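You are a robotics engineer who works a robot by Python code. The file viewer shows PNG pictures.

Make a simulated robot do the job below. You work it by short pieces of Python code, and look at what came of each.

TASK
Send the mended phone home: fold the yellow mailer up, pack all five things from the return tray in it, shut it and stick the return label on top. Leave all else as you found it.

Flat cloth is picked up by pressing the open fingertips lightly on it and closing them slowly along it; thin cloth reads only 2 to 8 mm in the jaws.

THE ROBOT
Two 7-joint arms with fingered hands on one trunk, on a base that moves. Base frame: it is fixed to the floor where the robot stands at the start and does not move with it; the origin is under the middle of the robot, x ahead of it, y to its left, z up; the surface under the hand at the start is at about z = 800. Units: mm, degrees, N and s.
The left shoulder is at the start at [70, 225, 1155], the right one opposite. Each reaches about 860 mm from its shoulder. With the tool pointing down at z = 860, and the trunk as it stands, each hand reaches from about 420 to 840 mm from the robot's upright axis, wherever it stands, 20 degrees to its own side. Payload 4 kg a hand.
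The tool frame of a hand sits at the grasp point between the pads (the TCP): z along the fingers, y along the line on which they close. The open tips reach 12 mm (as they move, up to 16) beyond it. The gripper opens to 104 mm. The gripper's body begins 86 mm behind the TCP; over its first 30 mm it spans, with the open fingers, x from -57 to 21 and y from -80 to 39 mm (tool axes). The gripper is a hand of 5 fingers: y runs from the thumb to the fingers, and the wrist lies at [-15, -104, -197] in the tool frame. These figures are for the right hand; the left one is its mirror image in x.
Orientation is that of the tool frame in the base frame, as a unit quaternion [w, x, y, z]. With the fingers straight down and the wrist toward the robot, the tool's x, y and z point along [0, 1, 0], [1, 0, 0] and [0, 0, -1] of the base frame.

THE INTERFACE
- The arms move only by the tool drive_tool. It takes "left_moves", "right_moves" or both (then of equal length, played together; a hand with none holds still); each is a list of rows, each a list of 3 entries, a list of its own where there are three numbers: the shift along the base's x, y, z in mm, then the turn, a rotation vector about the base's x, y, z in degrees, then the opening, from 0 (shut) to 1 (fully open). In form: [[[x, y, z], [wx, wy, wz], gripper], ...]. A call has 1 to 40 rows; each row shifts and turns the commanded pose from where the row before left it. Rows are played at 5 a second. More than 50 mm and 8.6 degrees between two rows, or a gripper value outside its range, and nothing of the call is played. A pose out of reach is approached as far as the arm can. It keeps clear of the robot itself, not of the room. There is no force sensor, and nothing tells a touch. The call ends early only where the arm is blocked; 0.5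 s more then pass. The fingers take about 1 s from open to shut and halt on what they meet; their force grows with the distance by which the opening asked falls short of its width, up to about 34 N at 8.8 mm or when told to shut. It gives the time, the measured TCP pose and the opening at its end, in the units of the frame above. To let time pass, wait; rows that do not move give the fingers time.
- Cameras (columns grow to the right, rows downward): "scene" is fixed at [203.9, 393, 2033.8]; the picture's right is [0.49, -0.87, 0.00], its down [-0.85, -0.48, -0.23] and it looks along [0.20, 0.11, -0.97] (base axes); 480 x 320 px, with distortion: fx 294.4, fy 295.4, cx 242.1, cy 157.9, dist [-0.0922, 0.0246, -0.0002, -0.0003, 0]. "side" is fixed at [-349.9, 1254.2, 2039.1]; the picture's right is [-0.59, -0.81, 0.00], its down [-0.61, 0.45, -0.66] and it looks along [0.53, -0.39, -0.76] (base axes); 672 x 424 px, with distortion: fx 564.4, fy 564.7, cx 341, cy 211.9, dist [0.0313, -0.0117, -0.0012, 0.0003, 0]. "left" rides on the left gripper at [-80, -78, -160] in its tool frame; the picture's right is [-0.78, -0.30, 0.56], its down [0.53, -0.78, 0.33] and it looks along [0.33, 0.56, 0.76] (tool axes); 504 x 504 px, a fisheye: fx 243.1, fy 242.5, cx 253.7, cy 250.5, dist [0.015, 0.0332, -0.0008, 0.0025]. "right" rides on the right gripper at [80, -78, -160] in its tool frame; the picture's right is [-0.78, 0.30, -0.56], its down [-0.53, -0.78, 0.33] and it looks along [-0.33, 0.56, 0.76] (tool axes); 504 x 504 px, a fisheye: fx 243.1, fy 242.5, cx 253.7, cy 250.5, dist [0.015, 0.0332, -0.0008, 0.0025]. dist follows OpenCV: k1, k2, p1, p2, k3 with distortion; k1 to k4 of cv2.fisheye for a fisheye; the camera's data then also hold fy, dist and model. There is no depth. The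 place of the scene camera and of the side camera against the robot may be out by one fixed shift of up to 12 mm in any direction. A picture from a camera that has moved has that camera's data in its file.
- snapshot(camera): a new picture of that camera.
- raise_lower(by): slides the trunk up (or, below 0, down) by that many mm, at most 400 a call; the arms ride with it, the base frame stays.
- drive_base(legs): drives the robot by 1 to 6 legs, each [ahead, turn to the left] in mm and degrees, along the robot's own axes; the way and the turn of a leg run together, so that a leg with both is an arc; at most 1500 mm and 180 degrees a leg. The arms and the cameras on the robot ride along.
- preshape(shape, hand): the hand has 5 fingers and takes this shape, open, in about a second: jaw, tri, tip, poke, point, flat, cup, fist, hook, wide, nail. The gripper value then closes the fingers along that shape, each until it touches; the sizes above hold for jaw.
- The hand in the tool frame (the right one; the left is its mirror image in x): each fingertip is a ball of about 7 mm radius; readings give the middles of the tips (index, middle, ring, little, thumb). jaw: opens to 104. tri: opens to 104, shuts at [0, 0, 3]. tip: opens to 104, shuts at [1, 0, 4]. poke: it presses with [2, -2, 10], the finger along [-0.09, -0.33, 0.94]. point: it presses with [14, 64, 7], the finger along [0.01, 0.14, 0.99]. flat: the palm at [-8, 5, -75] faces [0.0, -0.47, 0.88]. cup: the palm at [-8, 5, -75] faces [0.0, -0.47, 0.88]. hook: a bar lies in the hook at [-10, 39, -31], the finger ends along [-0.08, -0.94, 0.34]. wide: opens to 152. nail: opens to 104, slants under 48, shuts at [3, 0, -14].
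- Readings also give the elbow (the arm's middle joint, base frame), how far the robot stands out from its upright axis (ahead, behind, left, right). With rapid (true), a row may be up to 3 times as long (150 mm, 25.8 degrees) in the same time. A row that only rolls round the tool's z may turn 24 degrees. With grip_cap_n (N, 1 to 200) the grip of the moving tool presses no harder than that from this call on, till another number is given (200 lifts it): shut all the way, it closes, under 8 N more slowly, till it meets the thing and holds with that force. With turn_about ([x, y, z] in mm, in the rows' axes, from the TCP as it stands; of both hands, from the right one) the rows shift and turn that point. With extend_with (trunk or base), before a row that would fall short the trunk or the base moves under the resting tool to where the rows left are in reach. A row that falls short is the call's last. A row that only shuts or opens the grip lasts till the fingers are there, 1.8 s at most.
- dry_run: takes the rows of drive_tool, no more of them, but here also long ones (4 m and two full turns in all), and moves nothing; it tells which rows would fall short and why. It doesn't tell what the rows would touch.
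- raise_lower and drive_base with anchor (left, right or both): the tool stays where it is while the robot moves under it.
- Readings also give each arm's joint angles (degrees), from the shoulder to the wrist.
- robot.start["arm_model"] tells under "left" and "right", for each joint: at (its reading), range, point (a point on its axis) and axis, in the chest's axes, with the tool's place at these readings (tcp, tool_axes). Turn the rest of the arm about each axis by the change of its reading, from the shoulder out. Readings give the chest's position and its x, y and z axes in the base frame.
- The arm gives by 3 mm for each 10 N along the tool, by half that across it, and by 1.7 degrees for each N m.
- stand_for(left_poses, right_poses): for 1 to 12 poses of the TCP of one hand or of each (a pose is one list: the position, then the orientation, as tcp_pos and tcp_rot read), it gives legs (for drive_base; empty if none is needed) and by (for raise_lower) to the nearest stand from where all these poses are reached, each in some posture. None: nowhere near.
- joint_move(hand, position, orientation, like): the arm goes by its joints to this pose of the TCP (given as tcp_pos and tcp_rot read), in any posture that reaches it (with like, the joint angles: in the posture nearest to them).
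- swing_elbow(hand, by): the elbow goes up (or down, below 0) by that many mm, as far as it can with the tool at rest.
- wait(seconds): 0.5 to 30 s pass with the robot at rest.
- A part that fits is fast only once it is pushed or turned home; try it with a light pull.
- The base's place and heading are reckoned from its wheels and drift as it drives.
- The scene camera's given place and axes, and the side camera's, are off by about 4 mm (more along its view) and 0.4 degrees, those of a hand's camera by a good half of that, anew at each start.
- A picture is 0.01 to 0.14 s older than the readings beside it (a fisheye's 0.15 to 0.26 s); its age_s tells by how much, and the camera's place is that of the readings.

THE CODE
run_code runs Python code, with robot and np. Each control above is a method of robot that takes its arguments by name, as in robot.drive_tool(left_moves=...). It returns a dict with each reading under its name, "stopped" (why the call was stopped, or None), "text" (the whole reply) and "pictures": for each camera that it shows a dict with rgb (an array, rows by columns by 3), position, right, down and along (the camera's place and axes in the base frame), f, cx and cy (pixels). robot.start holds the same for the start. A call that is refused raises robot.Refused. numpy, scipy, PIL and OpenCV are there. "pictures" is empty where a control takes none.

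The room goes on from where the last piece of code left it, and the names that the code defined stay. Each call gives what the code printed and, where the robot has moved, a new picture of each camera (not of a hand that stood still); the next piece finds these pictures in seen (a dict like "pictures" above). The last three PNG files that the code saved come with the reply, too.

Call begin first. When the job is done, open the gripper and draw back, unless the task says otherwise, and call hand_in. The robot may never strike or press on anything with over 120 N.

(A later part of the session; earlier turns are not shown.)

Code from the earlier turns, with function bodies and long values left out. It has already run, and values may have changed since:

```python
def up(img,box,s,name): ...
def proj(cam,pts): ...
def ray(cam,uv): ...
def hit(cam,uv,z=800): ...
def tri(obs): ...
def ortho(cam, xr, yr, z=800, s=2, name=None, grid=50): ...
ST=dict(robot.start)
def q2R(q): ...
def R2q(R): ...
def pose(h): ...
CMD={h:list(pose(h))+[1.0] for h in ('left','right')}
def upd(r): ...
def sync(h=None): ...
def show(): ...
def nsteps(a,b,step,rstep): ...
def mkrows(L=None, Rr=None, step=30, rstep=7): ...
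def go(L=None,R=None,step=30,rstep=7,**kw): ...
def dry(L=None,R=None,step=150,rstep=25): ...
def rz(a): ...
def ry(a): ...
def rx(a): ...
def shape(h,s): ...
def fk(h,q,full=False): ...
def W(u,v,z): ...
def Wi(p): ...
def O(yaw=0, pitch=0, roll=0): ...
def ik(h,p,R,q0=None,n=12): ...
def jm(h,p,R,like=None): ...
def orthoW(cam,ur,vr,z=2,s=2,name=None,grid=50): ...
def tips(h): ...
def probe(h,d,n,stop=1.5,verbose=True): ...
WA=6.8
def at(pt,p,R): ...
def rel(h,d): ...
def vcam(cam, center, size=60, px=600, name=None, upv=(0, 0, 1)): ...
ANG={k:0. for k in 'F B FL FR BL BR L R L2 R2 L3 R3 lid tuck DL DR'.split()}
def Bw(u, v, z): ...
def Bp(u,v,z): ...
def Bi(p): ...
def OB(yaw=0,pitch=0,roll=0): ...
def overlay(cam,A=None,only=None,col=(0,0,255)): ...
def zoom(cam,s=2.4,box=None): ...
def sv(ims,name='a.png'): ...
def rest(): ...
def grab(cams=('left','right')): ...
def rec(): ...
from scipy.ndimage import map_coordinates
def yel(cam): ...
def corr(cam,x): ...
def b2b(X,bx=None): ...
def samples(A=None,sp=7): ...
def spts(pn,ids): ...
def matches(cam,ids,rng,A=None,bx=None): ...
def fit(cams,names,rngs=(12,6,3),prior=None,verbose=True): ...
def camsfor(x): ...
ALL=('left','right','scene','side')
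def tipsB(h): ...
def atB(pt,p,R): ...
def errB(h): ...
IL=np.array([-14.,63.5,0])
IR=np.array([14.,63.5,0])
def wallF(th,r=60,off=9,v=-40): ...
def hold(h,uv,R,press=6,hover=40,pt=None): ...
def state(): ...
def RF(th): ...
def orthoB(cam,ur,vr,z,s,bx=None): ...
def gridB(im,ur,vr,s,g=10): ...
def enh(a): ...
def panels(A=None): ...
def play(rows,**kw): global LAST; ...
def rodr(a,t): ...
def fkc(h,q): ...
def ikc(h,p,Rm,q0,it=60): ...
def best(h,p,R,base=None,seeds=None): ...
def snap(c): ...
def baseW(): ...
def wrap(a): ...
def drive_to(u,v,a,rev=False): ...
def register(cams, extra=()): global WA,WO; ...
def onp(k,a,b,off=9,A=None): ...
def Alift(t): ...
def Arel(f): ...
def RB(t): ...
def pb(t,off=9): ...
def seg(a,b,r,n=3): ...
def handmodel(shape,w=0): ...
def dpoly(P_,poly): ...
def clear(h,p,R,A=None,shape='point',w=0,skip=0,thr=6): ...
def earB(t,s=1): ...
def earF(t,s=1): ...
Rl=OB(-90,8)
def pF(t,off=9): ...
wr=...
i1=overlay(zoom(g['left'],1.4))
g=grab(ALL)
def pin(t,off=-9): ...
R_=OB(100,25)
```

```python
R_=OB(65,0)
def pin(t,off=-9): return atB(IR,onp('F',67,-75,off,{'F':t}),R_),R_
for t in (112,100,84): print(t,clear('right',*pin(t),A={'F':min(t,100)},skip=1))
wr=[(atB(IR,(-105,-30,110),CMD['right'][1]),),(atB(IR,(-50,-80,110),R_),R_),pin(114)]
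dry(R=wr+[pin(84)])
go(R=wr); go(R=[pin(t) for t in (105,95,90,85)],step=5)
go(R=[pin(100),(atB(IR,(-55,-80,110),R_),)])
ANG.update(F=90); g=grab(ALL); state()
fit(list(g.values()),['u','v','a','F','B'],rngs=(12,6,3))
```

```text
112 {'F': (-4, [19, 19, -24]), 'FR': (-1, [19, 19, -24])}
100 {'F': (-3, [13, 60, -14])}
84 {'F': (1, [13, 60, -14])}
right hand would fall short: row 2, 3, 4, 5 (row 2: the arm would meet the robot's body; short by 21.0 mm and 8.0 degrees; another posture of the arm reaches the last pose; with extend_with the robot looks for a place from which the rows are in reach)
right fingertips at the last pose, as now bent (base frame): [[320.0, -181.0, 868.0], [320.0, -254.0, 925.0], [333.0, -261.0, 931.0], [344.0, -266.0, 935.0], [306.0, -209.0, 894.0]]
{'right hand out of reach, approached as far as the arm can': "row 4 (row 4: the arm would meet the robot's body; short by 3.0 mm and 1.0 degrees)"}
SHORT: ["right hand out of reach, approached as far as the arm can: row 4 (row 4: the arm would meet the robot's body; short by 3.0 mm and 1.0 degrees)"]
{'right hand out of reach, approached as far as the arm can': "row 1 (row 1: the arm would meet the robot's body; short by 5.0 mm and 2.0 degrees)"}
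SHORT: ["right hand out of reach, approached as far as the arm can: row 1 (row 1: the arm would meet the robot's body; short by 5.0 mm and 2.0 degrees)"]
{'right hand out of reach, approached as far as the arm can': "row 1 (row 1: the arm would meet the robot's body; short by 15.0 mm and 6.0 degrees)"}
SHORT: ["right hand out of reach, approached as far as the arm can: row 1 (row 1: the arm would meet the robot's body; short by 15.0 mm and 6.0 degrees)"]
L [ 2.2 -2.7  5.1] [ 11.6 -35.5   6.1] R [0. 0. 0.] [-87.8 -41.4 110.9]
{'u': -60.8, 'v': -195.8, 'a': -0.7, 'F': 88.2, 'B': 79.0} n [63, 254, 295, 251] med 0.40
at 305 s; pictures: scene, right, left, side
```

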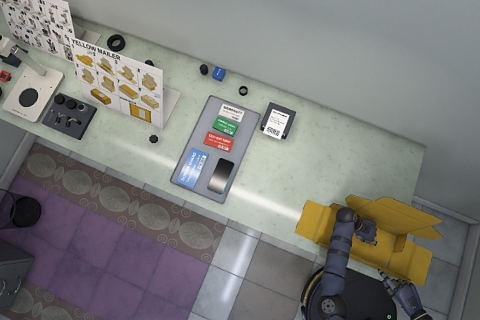

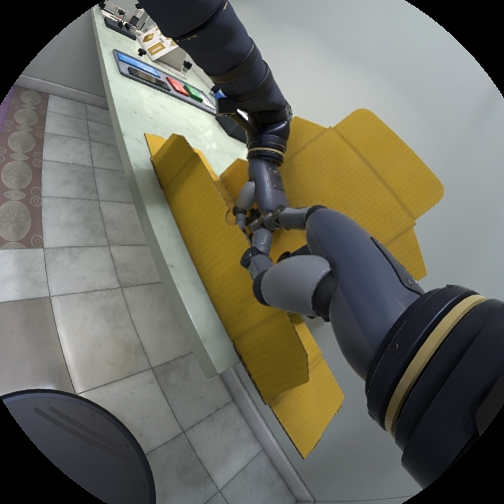

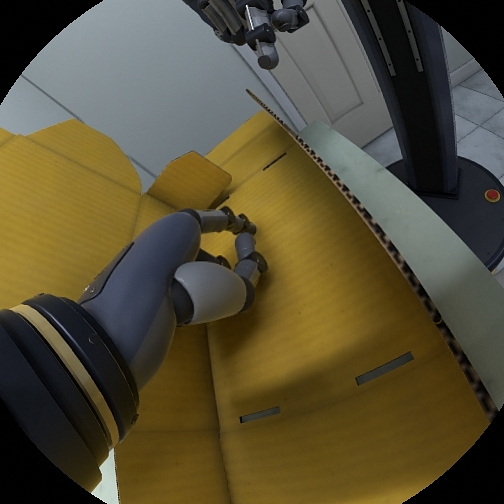

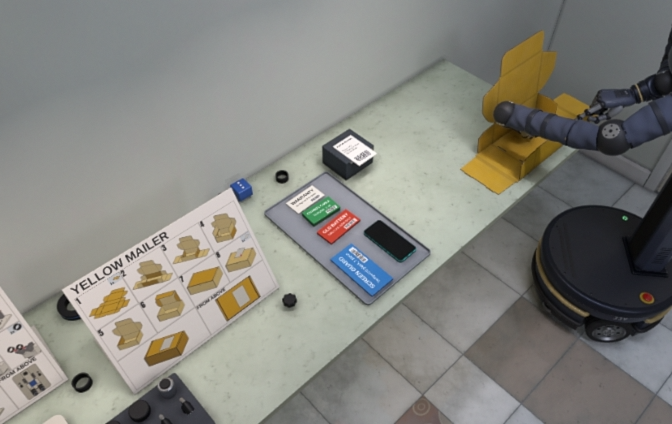

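```python
class Short(Exception): pass
def go(L=None,R=None,step=30,rstep=7,soft=False,**kw):
    if isinstance(L,tuple): L=[L]
    if isinstance(R,tuple): R=[R]
    rows,cur=mkrows(L,R,step,rstep)
    r=play(rows,**kw)
    for h in cur: CMD[h]=cur[h]
    if r['stopped']:
        for h in cur: sync(h)
        if not soft: raise Short(r['stopped'])
    return r
ANG['F']=99.8
go(L=[(rel('left',[0,0,15]),),(rel('left',[-20,20,140]),)])
g=grab(ALL); fit(list(g.values()),['u','v','a','F','B'],rngs=(6,3))
upd(robot.drive_base(legs=[[-110,0]])); sync()
upd(robot.raise_lower(by=30)); sync()
g=grab(); register(list(g.values())); print(baseW()); show()
sv([overlay(zoom(g['left'],1.4)),overlay(zoom(g['right'],1.4))])
```

```text
{'u': -61.4, 'v': -195.9, 'a': -0.6, 'F': 95.0, 'B': 78.7} n [229, 272, 270, 252] med 0.42
{'u': -62.3, 'v': -195.1, 'a': -0.6} n [130, 278] med 0.50
WO [425.2 102.8 800. ] WA 6.383715315376959
(np.float64(-487.79150661781375), np.float64(-543.2441928843465), 39.71628468462304)
left [ 312.6 -130.6  960.3] err [ 0.5 -0.5  1.1] rot err 0.2 w 95.9 point J [ 59.  22. -65.  75. 104. -88. -84.] elb [   2.  -16. 1132.]
right [ 204.5 -281.6  918.5] err [-0.1  0.1  0.4] rot err 0.1 w 0.0 point J [ -16.   14.  -65.  131.  124.   76. -128.] elb [ 202. -701.  973.]
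t 310.4 base [0.8, -491.3, 46.1] chest [2.5, -493.0, 1285.1]
at 310 s; pictures: scene, right, left, side, a.png
```

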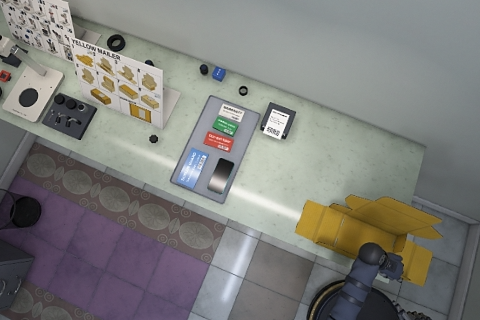

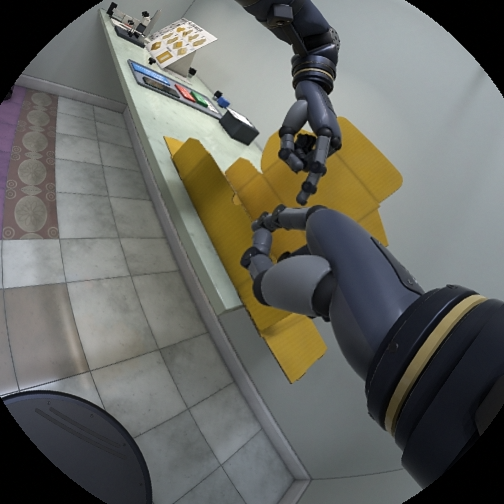

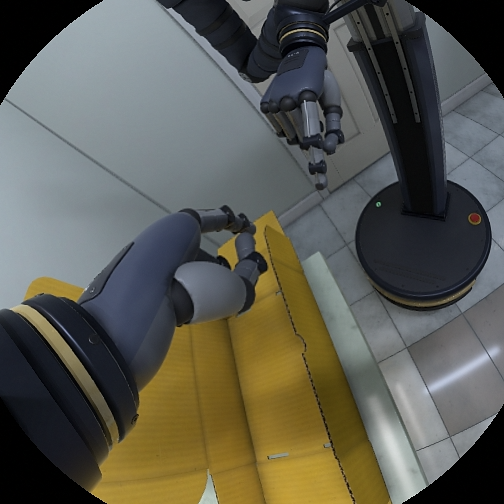

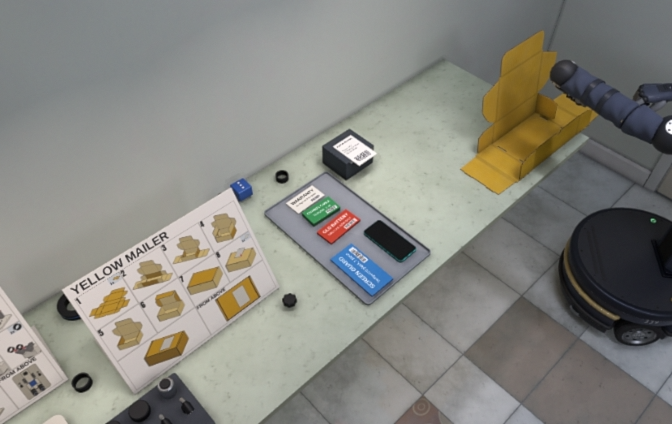

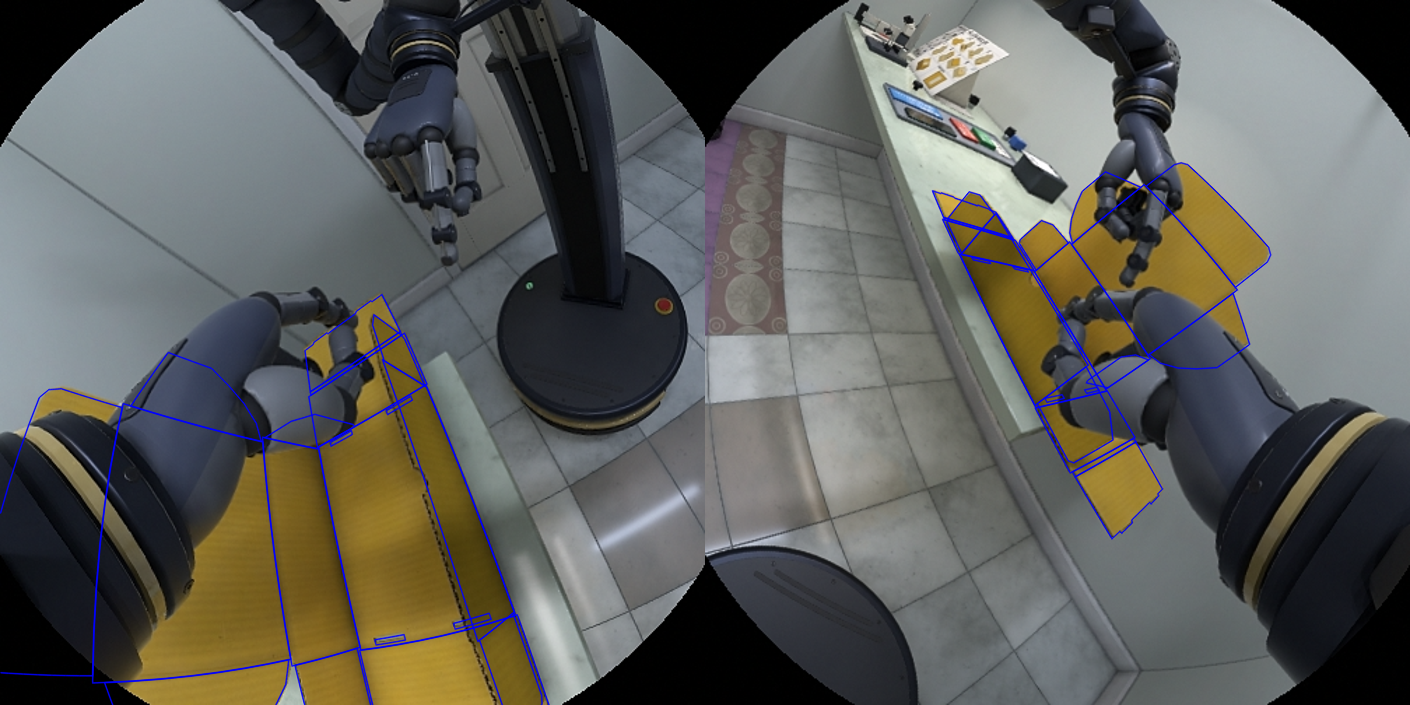

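```python
ANG['F']=99.5
R_=OB(65,0)
KP=[pin(100),earF(0),earF(60),earF(130),(atB(IR,(0,-185,-15),OB(80,55)),OB(80,55)),(atB(IR,(0,-130,60),OB(85,40)),OB(85,40)),(Bp(-10,-100,130),OB(90,10)),(Bp(-10,-110,25),OB(90,0))]
for s in ([ST['right_joint angles'],[40,30,-55,100,20,-60,20],[30,40,-50,100,-90,50,90]]):
    q=s; print('seed',s)
    for p,R in KP:
        m,q,e=best('right',p,R,None,[q])[0]; print('  ',round(m),q.round(0),e)
```

```text
seed [-16.2, 14.4, -64.6, 131.0, 123.6, 75.8, -127.7]
   -91 [  -5.    7.  -26.  123.  164.   78. -172.] [-277.9 -707.1  156.2]
   26 [ -38.    3.   -2.  109.  103.  -25. -109.] [-424.  -806.9  213.8]
   37 [-20.  14.   0.  96.  99. -43. -97.] [-309.9 -793.7  177.4]
   38 [ -6.  15.  -7.  86.  97. -48. -94.] [-250.  -746.6  164.8]
   21 [  -9.   -2.   24.   64.  109.  -72. -128.] [-317.2 -695.1  156.2]
   37 [-16.  14.  -0.  97.  95. -42. -89.] [-289.2 -779.8  171.7]
   29 [ 20.  32. -36. 115.  43. -62.  -5.] [ -98.2 -729.   220.6]
   43 [ 24.  32. -50. 101.  40. -55.  -3.] [ -86.6 -719.7  227.6]
seed [40, 30, -55, 100, 20, -60, 20]
   23 [ 19.  33. -57. 121.  11. -73.  40.] [-105.2 -735.3  217.1]
   30 [-36.  17. -14. 109. -44.  11.  47.] [-362.9 -854.9  218. ]
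   48 [-12.  41. -32.  96. -22.  19.  46.] [-182.6 -858.   231.6]
   58 [ 11.  42. -52.  86. -15.  21.  47.] [-110.  -796.3  235.3]
   53 [ -7.  30. -33.  64.  -1.  52.  21.] [-205.5 -804.9  193. ]
   47 [ -1.  47. -43.  97.   4.  14.  29.] [-132.9 -846.5  249.9]
   29 [ 45.  47. -70. 115.  44. -44.  19.] [  -9.7 -739.3  320.6]
   43 [ 35.  38. -67. 101.  42. -47.   9.] [ -42.9 -717.1  268.6]
seed [30, 40, -50, 100, -90, 50, 90]
   -77 [  -8.    1.  -21.  123. -164.   78.  172.] [-309.7 -690.9  155.5]
   35 [-11.  48. -58. 109. -93. -35. 120.] [-167.1 -875.   252.3]
   16 [  34.   56. -100.   96. -106.  -37.  156.] [ -36.7 -804.7  315.8]
   3 [  52.   45. -117.   86. -109.  -38.  169.] [  -2.5 -723.3  327.6]
   2 [  28.   40. -107.   64. -112.  -70.  170.] [ -70.8 -753.1  249.5]
   16 [  38.   56.  -99.   97. -104.  -34.  156.] [ -27.5 -798.   325. ]
   29 [ 67.  49. -97. 115.  38. -33.  38.] [  25.5 -718.8  393.6]
   43 [ 43.  40. -77. 101.  42. -43.  16.] [ -21.2 -710.1  294.5]
at 310 s; pictures: none, as the robot has not moved
```

```python
go(R=(Bp(-60,-330,170),OB(65,20)))
jm('right',Bp(-40,-340,180),OB(70,20),[30,45,-60,115,20,-55,30]); show()
Rl=OB(-80,8)
hold('left',(0,-10),Rl,7,130)
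wr=[(atB(IR,(-50,-80,115),R_),R_),pin(114)]
go(R=wr); go(R=[pin(t) for t in (105,95,90,85)],step=5)
go(R=[pin(100),(atB(IR,(-55,-80,110),R_),)])
ANG.update(F=90); g=grab(ALL); state()
fit(list(g.values()),['u','v','a','F','B'],rngs=(12,6,3))
sv([overlay(zoom(g['left'],1.4)),overlay(zoom(g['right'],1.4))])
```

```text
{'right hand out of reach, approached as far as the arm can': "row 1 (row 1: the arm would meet the robot's body; short by 25.0 mm and 2.0 degrees)"}
SHORT: ["right hand out of reach, approached as far as the arm can: row 1 (row 1: the arm would meet the robot's body; short by 25.0 mm and 2.0 degrees)"]
Traceback (most recent call last):
  File "code54", line 2, in <module>
    go(R=(Bp(-60,-330,170),OB(65,20)))
    ~~^^^^^^^^^^^^^^^^^^^^^^^^^^^^^^^^
  File "code52", line 11, in go
    if not soft: raise Short(r['stopped'])
                 ^^^^^^^^^^^^^^^^^^^^^^^^^
Short: short
at 311 s; pictures: scene, side
```

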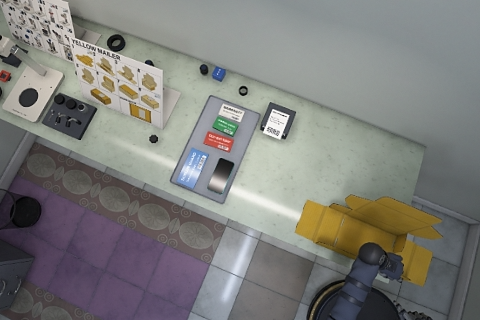

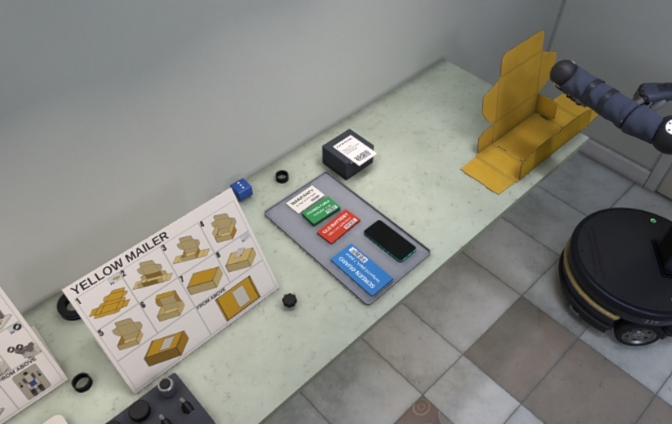

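```python
Rl=OB(-80,8)
go(L=(atB(IL,(-30,60,170),Rl),Rl))
dry(R=[(Bp(-90,-150,150),),(Bp(-10,-230,180),OB(65,25))])
go(R=[(Bp(-90,-150,150),),(Bp(-10,-230,180),OB(65,25))])
show()
```

```text
right hand would fall short: row 1, 2 (row 1: the arm would meet the robot's body; short by 113.0 mm and 0.0 degrees; another posture of the arm reaches the last pose; with extend_with the robot looks for a place from which the rows are in reach)
right fingertips at the last pose, as now bent (base frame): [[405.0, -271.0, 1006.0], [399.0, -361.0, 1029.0], [412.0, -370.0, 1033.0], [422.0, -376.0, 1037.0], [388.0, -306.0, 1017.0]]
{'right hand out of reach, approached as far as the arm can': "row 1 (row 1: the arm would meet the robot's body; short by 26.0 mm and 0.0 degrees)"}
SHORT: ["right hand out of reach, approached as far as the arm can: row 1 (row 1: the arm would meet the robot's body; short by 26.0 mm and 0.0 degrees)"]
Traceback (most recent call last):
  File "code55", line 5, in <module>
    go(R=[(Bp(-90,-150,150),),(Bp(-10,-230,180),OB(65,25))])
    ~~^^^^^^^^^^^^^^^^^^^^^^^^^^^^^^^^^^^^^^^^^^^^^^^^^^^^^^
  File "code52", line 11, in go
    if not soft: raise Short(r['stopped'])
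                 ^^^^^^^^^^^^^^^^^^^^^^^^^
Short: short
at 314 s; pictures: scene, left, side
```

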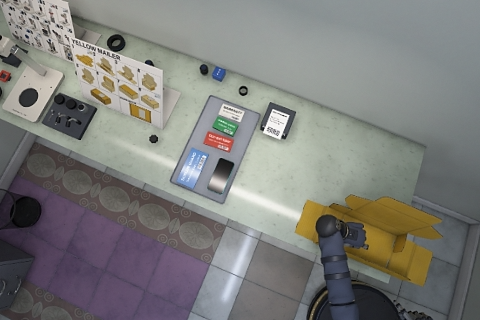

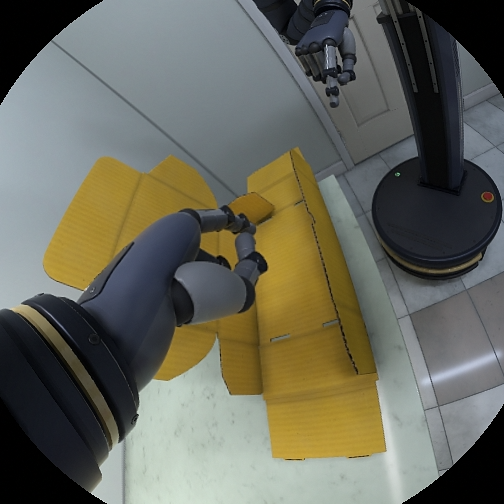

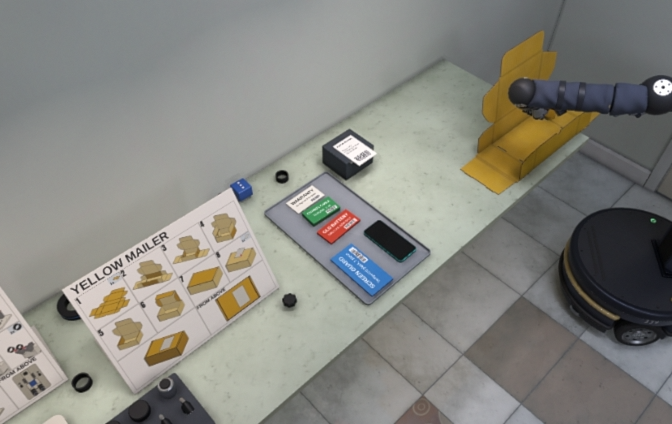

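```python
show()
def ok(L=None,R=None,step=40,rstep=8):
    if isinstance(L,tuple): L=[L]
    if isinstance(R,tuple): R=[R]
    rows,cur=mkrows(L,R,step,rstep)
    n=len(next(iter(rows.values())))
    if n>40: return ok(L,R,step*1.5,rstep*1.5)
    t=robot.dry_run(**{h+'_moves':v for h,v in rows.items()})['text'].split('\n')[0]
    return t[:230]
for d in ([0,0,-30],[30,30,0],[30,30,-30],[40,0,-10],[0,-40,-10],[0,40,0],[-30,-30,-20]): print(d,ok(R=(rel('right',d),)))
```

```text
left [347.8  20.7 960.6] err [ 1.4 -1.6 -0.6] rot err 0.2 w 95.9 point J [  72.    9.  -62.   22.  102.  -98. -109.] elb [  85.  -38. 1192.]
right [ 207.4 -283.8  919.7] err [0. 0. 0.] rot err 0.0 w 0.0 point J [ -16.   15.  -64.  132.  124.   76. -128.] elb [ 203. -704.  971.]
t 313.6 base [0.8, -491.3, 46.1] chest [3.2, -493.2, 1285.3]
[0, 0, -30] every row is in reach
[30, 30, 0] right hand would fall short: row 1, 2 (row 1: the arm would meet the robot's body; short by 22.0 mm and 0.0 degrees; another posture of the arm reaches the last pose; with extend_with the robot looks for a place from which the row
[30, 30, -30] every row is in reach
[40, 0, -10] every row is in reach
[0, -40, -10] every row is in reach
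[0, 40, 0] right hand would fall short: row 1 (row 1: the arm would meet the robot's body; short by 40.0 mm and 0.0 degrees; another posture of the arm reaches the last pose; with extend_with the robot looks for a place from which the rows a
[-30, -30, -20] every row is in reach
at 314 s; pictures: scene, side
```

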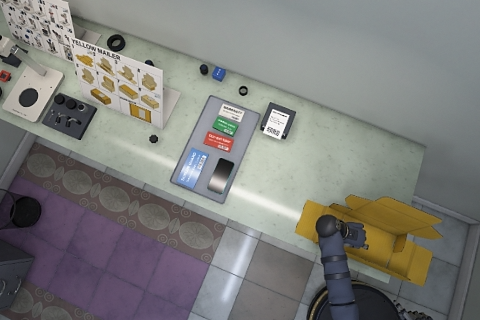

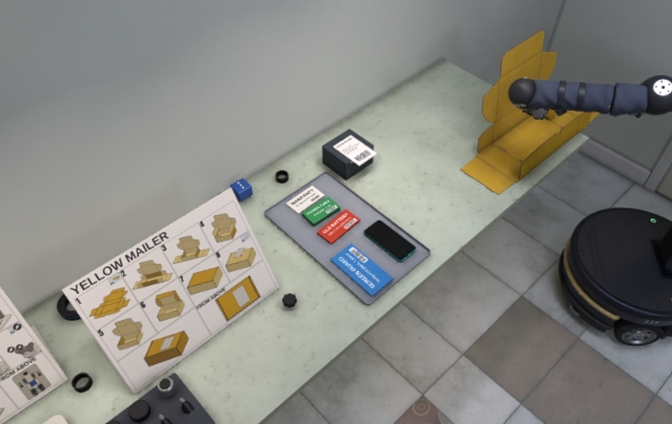

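```python
wr=[(rel('right',[50,-40,-8]),),(Bp(-20,-300,125),OB(65,25))]
print(ok(R=wr))
go(R=wr)
jm('right',Bp(-20,-330,170),OB(70,20),[30,45,-60,115,20,-55,30]); show()
KP=[('right',)+x for x in [pin(100),earF(0),earF(130),(atB(IR,(0,-185,-15),OB(80,55)),OB(80,55)),(atB(IR,(0,-130,60),OB(85,40)),OB(85,40)),(Bp(-10,-100,150),OB(90,10)),(Bp(-10,-110,25),OB(90,0)),(atB(IR,(88,-90,65),OB(110,40)),OB(110,40))]]
KP+=[('left',atB(IL,(0,0,9),OB(-80,8)),OB(-80,8)),('left',atB(IL,(0,40,150),OB(-80,8)),OB(-80,8))]
for base in [(-620,-200,0,1290),(-570,-200,0,1290),(-570,-280,10,1290),(-540,-350,20,1290),(-540,-300,10,1330)]:
    print(base,[ int(best(h,p,R,base,[[30,45,-60,100,20,-30,10]])[0][0]) for h,p,R in KP])
```

```text
every row is in reach
Traceback (most recent call last):
  File "code57", line 5, in <module>
    jm('right',Bp(-20,-330,170),OB(70,20),[30,45,-60,115,20,-55,30]); show()
    ~~^^^^^^^^^^^^^^^^^^^^^^^^^^^^^^^^^^^^^^^^^^^^^^^^^^^^^^^^^^^^^^
  File "code8", line 5, in jm
    r=upd(robot.joint_move(**kw)); CMD[h][0]=np.array(p,float); CMD[h][1]=R
          ~~~~~~~~~~~~~~~~^^^^^^
Refused: it found no way there; nothing moved
at 316 s; pictures: scene, right, side
```

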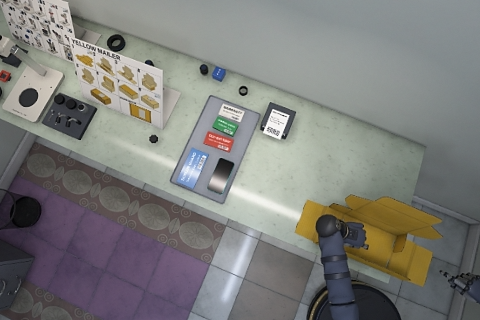

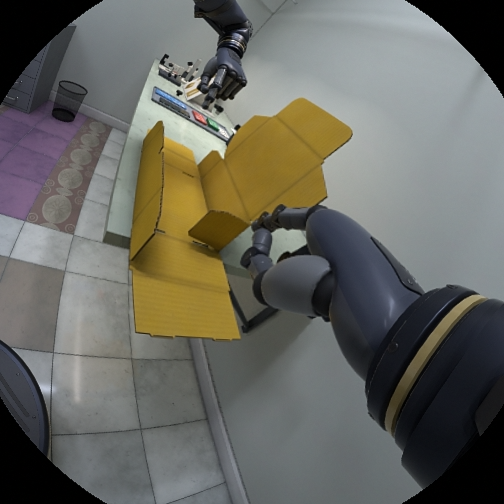

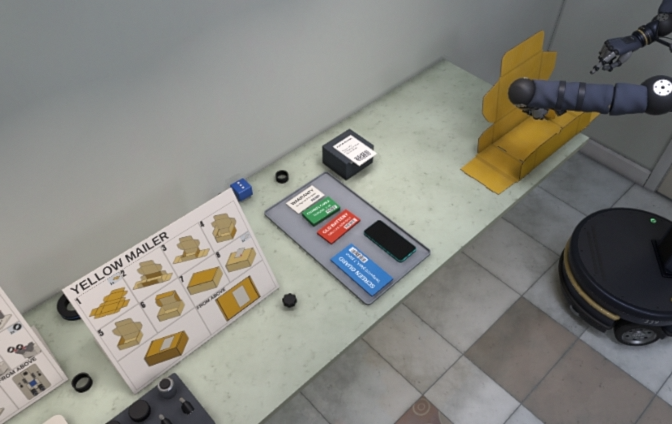

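```python
show()
q=np.array(ST['right_joint angles'])
for qq in ([q[0],q[1],q[2],q[3],q[4],0,q[6]],[10,40,-55,110,q[4],5,-85],[10,40,-55,110,20,-5,20],[20,45,-60,110,20,-40,25]):
    p,R=fk('right',qq); print(np.round(qq),Bi(p),rz(-WA).apply(R.apply([0,0,1])),rz(-WA).apply(R.apply([0,1,0])))
KP=[('right',)+x for x in [pin(100),earF(0),earF(130),(atB(IR,(0,-185,-15),OB(80,55)),OB(80,55)),(atB(IR,(0,-130,60),OB(85,40)),OB(85,40)),(Bp(-10,-100,150),OB(90,10)),(Bp(-10,-110,25),OB(90,0)),(atB(IR,(88,-90,65),OB(110,40)),OB(110,40))]]
KP+=[('left',atB(IL,(0,0,9),OB(-80,8)),OB(-80,8)),('left',atB(IL,(0,40,150),OB(-80,8)),OB(-80,8))]
for base in [(-620,-200,0,1290),(-570,-200,0,1290),(-570,-280,10,1290),(-540,-350,20,1290),(-540,-300,10,1330)]:
    print(base,[ int(best(h,p,R,base,[[30,45,-60,100,20,-30,10]])[0][0]) for h,p,R in KP])
```

```text
left [347.9  20.7 960.4] err [ 1.5 -1.6 -0.8] rot err 0.2 w 95.9 point J [  72.    9.  -62.   23.  102.  -98. -109.] elb [  85.  -38. 1192.]
right [ 398.3 -397.2  925.4] err [2.2 2.  0.4] rot err 0.3 w 0.0 point J [-26.  77. -32. 138. 139.  33. -88.] elb [ 427. -836. 1205.]
t 315.9 base [0.8, -491.3, 46.1] chest [3.4, -493.1, 1285.0]
[-26.  77. -32. 138. 139.   0. -88.] [-141.5 -286.7  143.4] [-0.3  0.4 -0.9] [0.1 0.9 0.5]
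[ 10.  40. -55. 110. 139.   5. -85.] [-93.4 -79.3 106.3] [-0.2  0.7 -0.7] [0.3 0.7 0.6]
[ 10  40 -55 110  20  -5  20] [-100.6  -86.4   88.5] [-0.1  0.6 -0.8] [0.1 0.8 0.6]
[ 20  45 -60 110  20 -40  25] [ -13.1 -158.2   12.1] [ 0.1  0.1 -1. ] [0.2 1.  0.1]
(-620, -200, 0, 1290) [44, 64, -18, -70, -2, 47, 49, -113, 44, 53]
(-570, -200, 0, 1290) [34, 66, 29, -49, 42, 51, 57, -81, 52, 50]
(-570, -280, 10, 1290) [28, 55, 50, -19, 61, 43, 56, -53, 44, 48]
(-540, -350, 20, 1290) [20, 44, 62, 31, 63, 31, 45, -13, 39, 40]
(-540, -300, 10, 1330) [30, 59, 47, -29, 59, 41, 57, -51, 47, 51]
at 316 s; pictures: none, as the robot has not moved
```

```python
go(L=(W(-190,-170,190),OB(-40,8)))
upd(robot.raise_lower(by=120)); sync()
q=np.array(ST['right_joint angles'])
for qq in ([-15,75,-40,120,135,8,-85],[-15,75,-40,120,80,-3,-30],[-15,75,-40,120,25,-10,22],[0,72,-45,120,25,-40,25]):
    p,R=fk('right',qq); print(Bi(p))
    try: jm('right',p,R,qq); print(ST['right_joint angles'])
    except robot.Refused as e: print('refused',e)
show()
```

```text
[  -0.9 -319.1  163.3]
[-16.2, 74.1, -38.5, 119.2, 135.0, 6.9, -85.6]
[ -37.6 -326.3  161.5]
[-10.0, 76.4, -46.1, 119.6, 102.9, -0.7, -51.8]
[ -17.8 -347.   141.4]
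[-14.6, 75.1, -40.4, 119.5, 27.6, -9.5, 19.5]
[  54.4 -365.8  137.3]
[-1.0, 71.7, -43.2, 120.2, 26.3, -40.6, 23.8]
left [ 254.8  -89.8 1110.5] err [-0.8  0.2  0.7] rot err 0.0 w 95.9 point J [ 51.  49. -60. 109.  90. -57. -34.] elb [-154.   12. 1266.]
right [ 476.3 -457.7  935.5] err [-0.4 -0.6 -1.8] rot err 0.4 w 0.0 point J [ -1.  72. -43. 120.  26. -41.  24.] elb [ 442. -806. 1288.]
t 326.8 base [0.8, -491.3, 46.1] chest [2.8, -493.2, 1404.6]
at 327 s; pictures: scene, right, left, side
```

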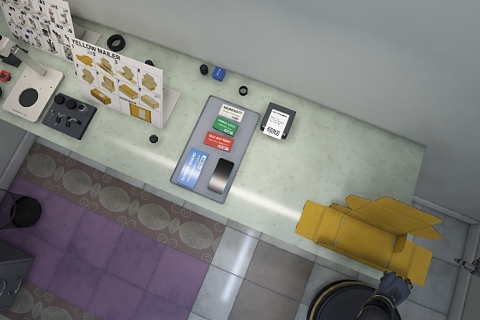

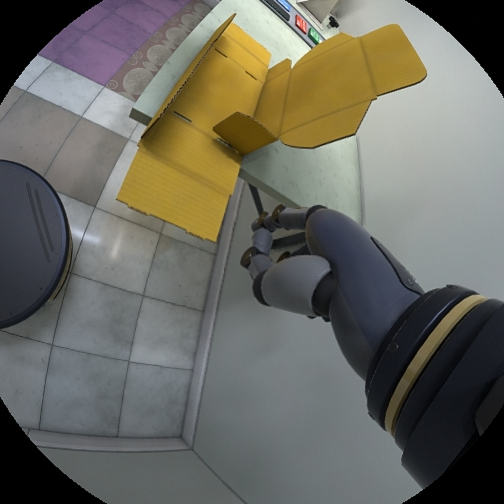

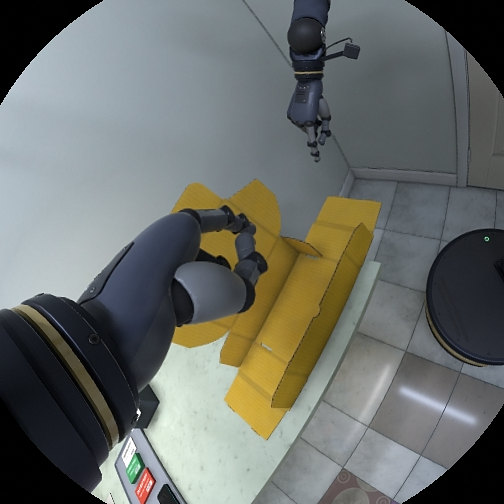

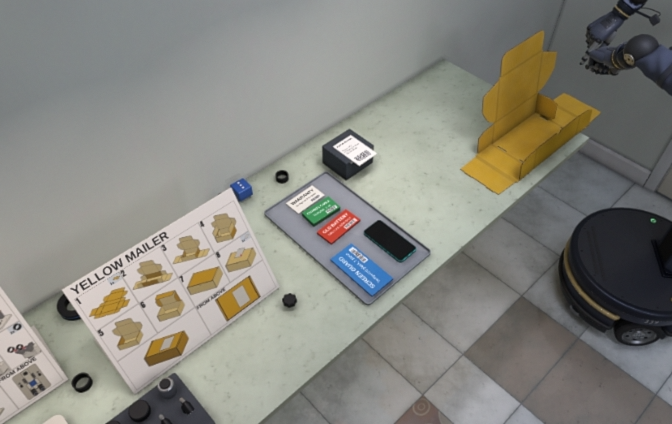

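```python
def RF_(x,y,z):  # robot frame -> base
    bx,by,h=ST['robot x, y, heading']; return np.array([bx,by,0])+rz(h).apply([x,y,z])
def ORb(yaw,pitch): return O(yaw+baseW()[2],pitch)
def park(z=1080):
    wl=(RF_(440,160,z),ORb(-50,10)); wr=(RF_(440,-160,z),ORb(50,10))
    go(L=wl,R=wr)
print(ok(L=(RF_(440,160,1090),ORb(-50,10)),R=(RF_(440,-160,1090),ORb(50,10))))
g=grab(ALL); fit(list(g.values()),['u','v','a','F','B','BR'],rngs=(6,3))
park(1090)
drive_to(-525,-335,20)
g=grab(); register(list(g.values())); print(baseW())
upd(robot.raise_lower(by=-115)); sync(); show()
sv([overlay(zoom(g['left'],1.4)),overlay(zoom(g['right'],1.4))])
```

```text
every row is in reach
{'u': -59.8, 'v': -197.4, 'a': -0.7, 'F': 92.5, 'B': 79.0, 'BR': 91.5} n [284, 392, 338, 325] med 0.40
[[0, 60.414260931741126], [211.54223183521796, 0], [0, -80.13054561636417]]
(np.float64(-517.7411824321763), np.float64(-340.5574470951494), 22.71628468462304)
{'u': -55.2, 'v': -194.7, 'a': -0.7} n [299, 300] med 0.39
WO [429.4 106.  800. ] WA 6.399374773721885
(np.float64(-522.4020227503872), np.float64(-343.1409864064724), 22.700625226278117)
left [252.7  64.9 976. ] err [0. 0. 0.] rot err 0.0 w 95.9 point J [ 36.  66. -57. 125.  59. -40.   6.] elb [-155.  242. 1177.]
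right [ 411.9 -215.7  973.7] err [0. 0. 0.] rot err 0.0 w 0.0 point J [ 26.  60. -45. 125.  58. -47.   2.] elb [ 335. -655. 1139.]
t 339.8 base [-51.5, -293.2, 29.1] chest [-51.3, -291.8, 1293.0]
at 340 s; pictures: scene, right, left, side, a.png
```

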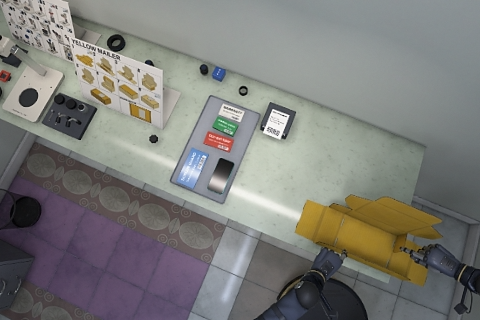

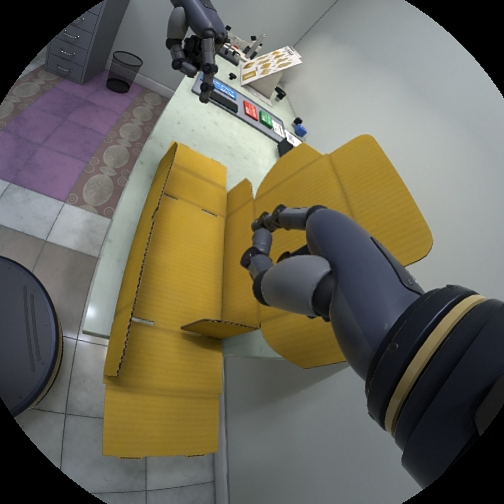

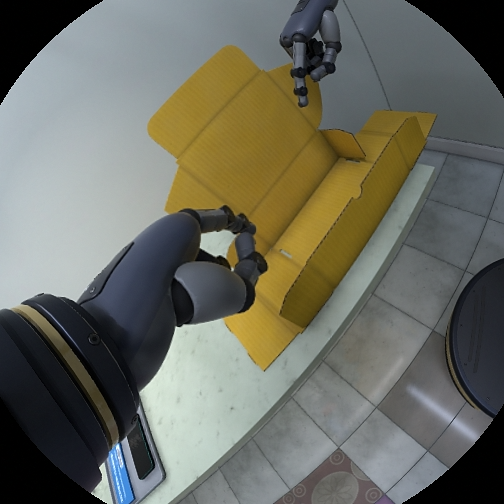

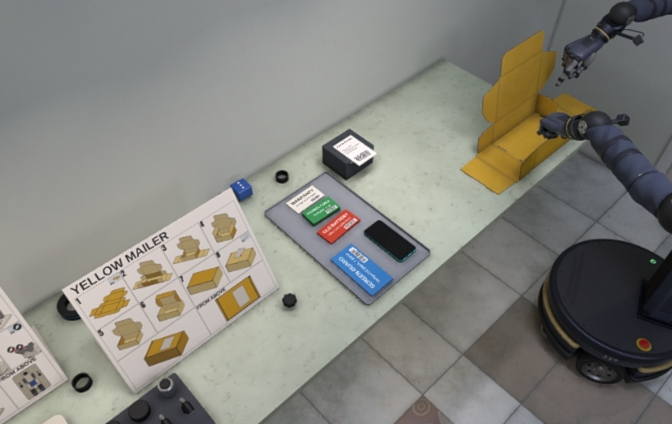

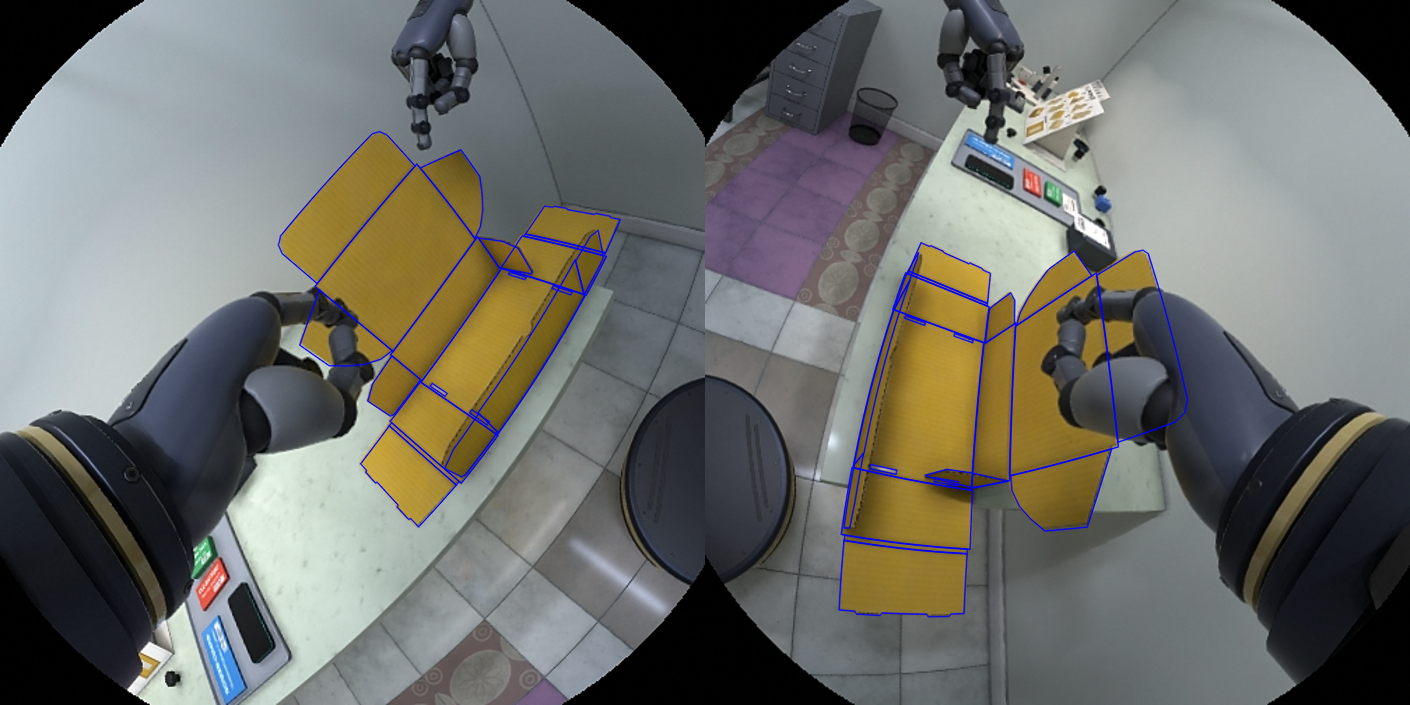

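```python
def scan(cams,name,keys,rng=20,step=0.5,setit=True):
    a0=ANG[name]; ids=[i for i in samples(sp=4) if i[0] in keys and not (i[2]==0)]
    ths=np.arange(a0-rng,a0+rng+.01,step); sc=np.zeros((len(cams),len(ths)))
    for j,t in enumerate(ths):
        X,T=spts(panels({name:t})[0],ids); Xb=b2b(X); Xt=b2b(X+T)
        for i,c in enumerate(cams):
            yel(c); uv=proj(c,Xb); d=proj(c,Xt)-uv; d/=np.linalg.norm(d,axis=1)[:,None]+1e-9; n=np.stack([d[:,1],-d[:,0]],1)
            w=np.clip(3.0*c['f']/np.linalg.norm(Xb-c['position'],axis=1),2,6)[:,None]
            gq=lambda I,p: map_coordinates(I,[p[:,1],p[:,0]],order=1,mode='nearest')
            y0,y1,y2=gq(c['Y'],uv),gq(c['Y'],uv+w*n),gq(c['Y'],uv-w*n); g0,g1,g2=gq(c['G'],uv),gq(c['G'],uv+w*n),gq(c['G'],uv-w*n)
            s=np.clip((np.minimum(g1,g2)-g0)/(np.minimum(g1,g2)+10),0,.4)*(np.maximum(y1,y2)>0.5)
            sc[i,j]=s.mean()
    b=ths[np.argmax(sc.sum(0))]
    print(name,b,'per cam',[(float(ths[np.argmax(s)]),round(float(s.max()),2)) for s in sc])
    if setit: ANG[name]=float(b)
scan(list(g.values()),'F',['F','FL','FR']); scan(list(g.values()),'BR',['BR'])
Rl=OB(-80,8)
hold('left',(0,-10),Rl,7,150)
wr=[(atB(IR,(-50,-80,125),R_),R_),pin(114)]
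go(R=wr); go(R=[pin(t) for t in (105,95,90,85)],step=5)
go(R=[pin(100),(atB(IR,(-55,-80,110),R_),)])
ANG.update(F=90); g=grab(ALL); state()
fit(list(g.values()),['u','v','a','B'],rngs=(6,3)); scan([g['left'],g['right']],'F',['F','FL','FR'])
sv([overlay(zoom(g['left'],1.4)),overlay(zoom(g['right'],1.4))])
```

```text
F 98.49313683453272 per cam [(98.49313683453272, 0.09), (98.49313683453272, 0.07)]
BR 89.51186291746737 per cam [(90.01186291746737, 0.1), (89.51186291746737, 0.07)]
L [ 2.4 -0.7  4. ] [  2.1 -10.1   7.7] R [-2.2 -1.5 -0.9] [-57.7 -81.7 108.9]
{'u': -61.0, 'v': -196.3, 'a': -0.8, 'B': 78.7} n [194, 264, 310, 276] med 0.47
F 87.0 per cam [(87.0, 0.07), (86.5, 0.1)]
at 350 s; pictures: scene, right, left, side, a.png
```

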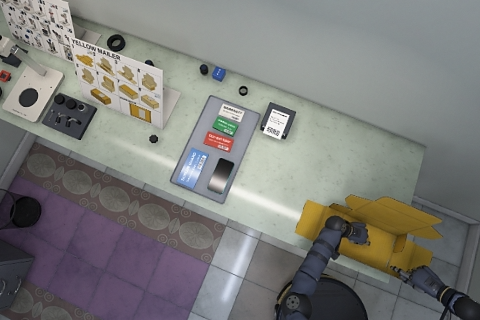

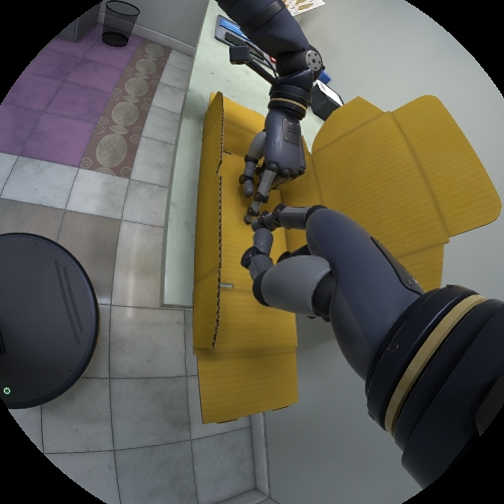

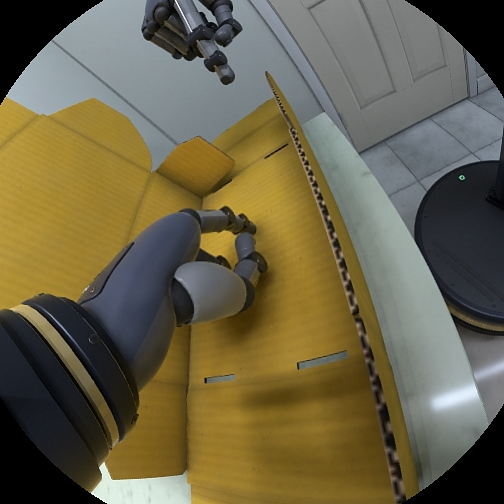

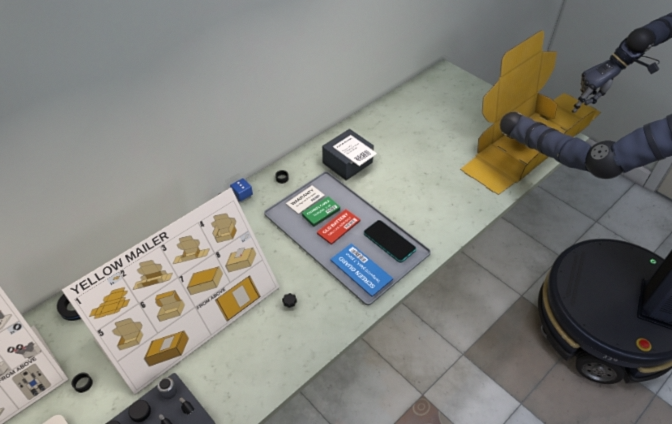

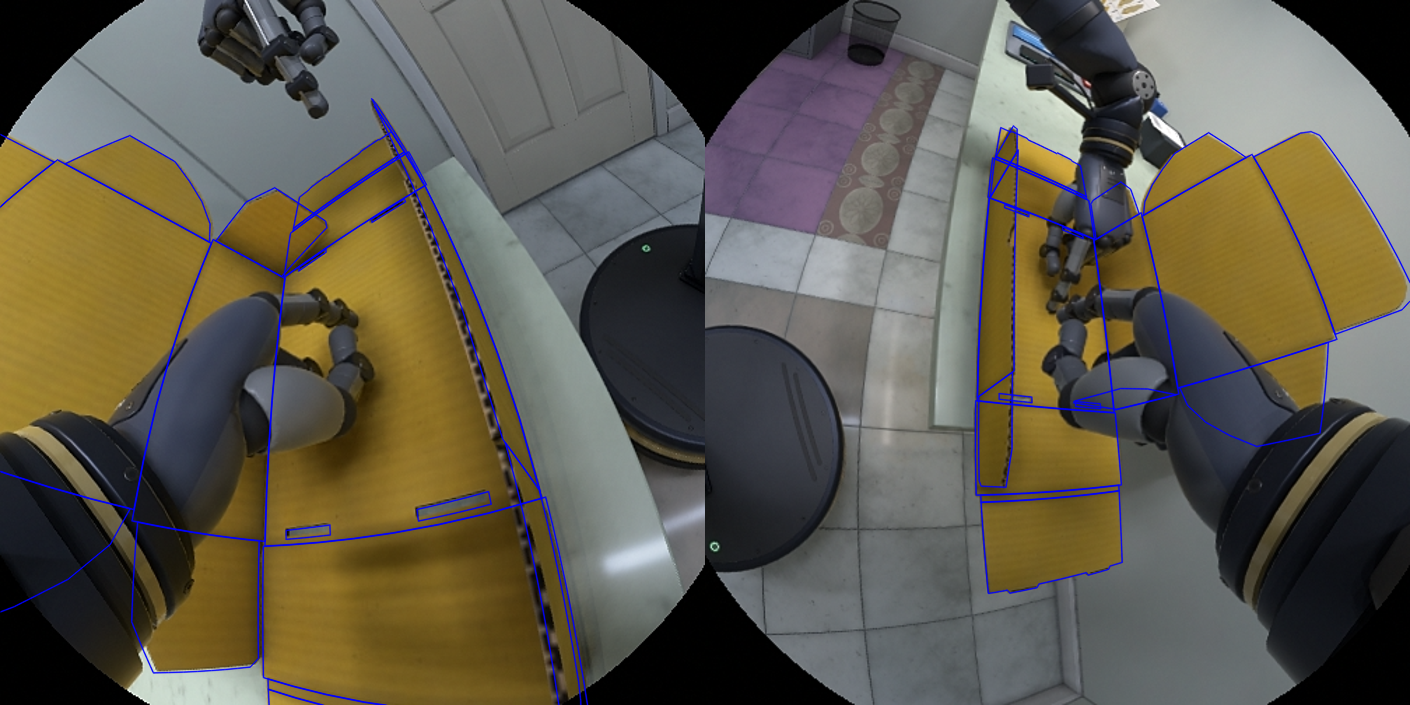

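```python
def earF(t,s=1):
    R=OB(s*(62+28*min(t/90,1)),36); return atB(IR if s==1 else IL,onp('FR' if s==1 else 'FL',55,42,9,{'FR':t,'FL':t}),R),R
for t in (0,30,60,90,120,134): print(t,clear('right',*earF(t),A={'FR':t},skip=1))
R0=earF(0)[1]
wr=[(atB(IR,(-90,-170,140),OB(62,20)),OB(62,20)),(atB(IR,(-106,-175,95),R0),R0),(atB(IR,(-104,-172,45),R0),R0)]
path=[earF(t) for t in range(0,133,11)]
print(ok(R=wr+path))
go(R=wr); go(R=path,step=12)
ANG.update(FR=128); g=grab(ALL); state()
i1=overlay(zoom(g['left'],1.4))
go(R=[earF(t) for t in range(120,59,-12)],step=12)
ANG.update(FR=90,F=82); g=grab(ALL); state()
fit(list(g.values()),['u','v','a','B'],rngs=(6,3)); scan([g['left'],g['right']],'F',['F','FL']); scan([g['left'],g['right'],g['scene']],'FR',['FR'])
sv([i1,overlay(zoom(g['left'],1.4))])
```

```text
0 {'FR': (3, [13, 60, -14])}
30 {}
60 {}
90 {}
120 {}
134 {}
every row is in reach
L [ 1.9 -0.4  6.2] [ 0.6 -9.5  8.5] R [-0.1 -5.5  7.4] [-31.7 -92.8  54.2]
L [ 2.3 -2.6  4. ] [  3.3 -13.2   7.9] R [ 0.3 -0.1  1.3] [ -36.3 -152.5   45. ]
{'u': -55.0, 'v': -174.1, 'a': 4.2, 'B': 79.8} n [15, 188, 259, 254] med 0.32
F 85.5 per cam [(85.5, 0.04), (68.5, 0.01)]
FR 94.5 per cam [(97.0, 0.02), (70.0, 0.02), (92.5, 0.02)]
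at 361 s; pictures: scene, right, side, a.png
```

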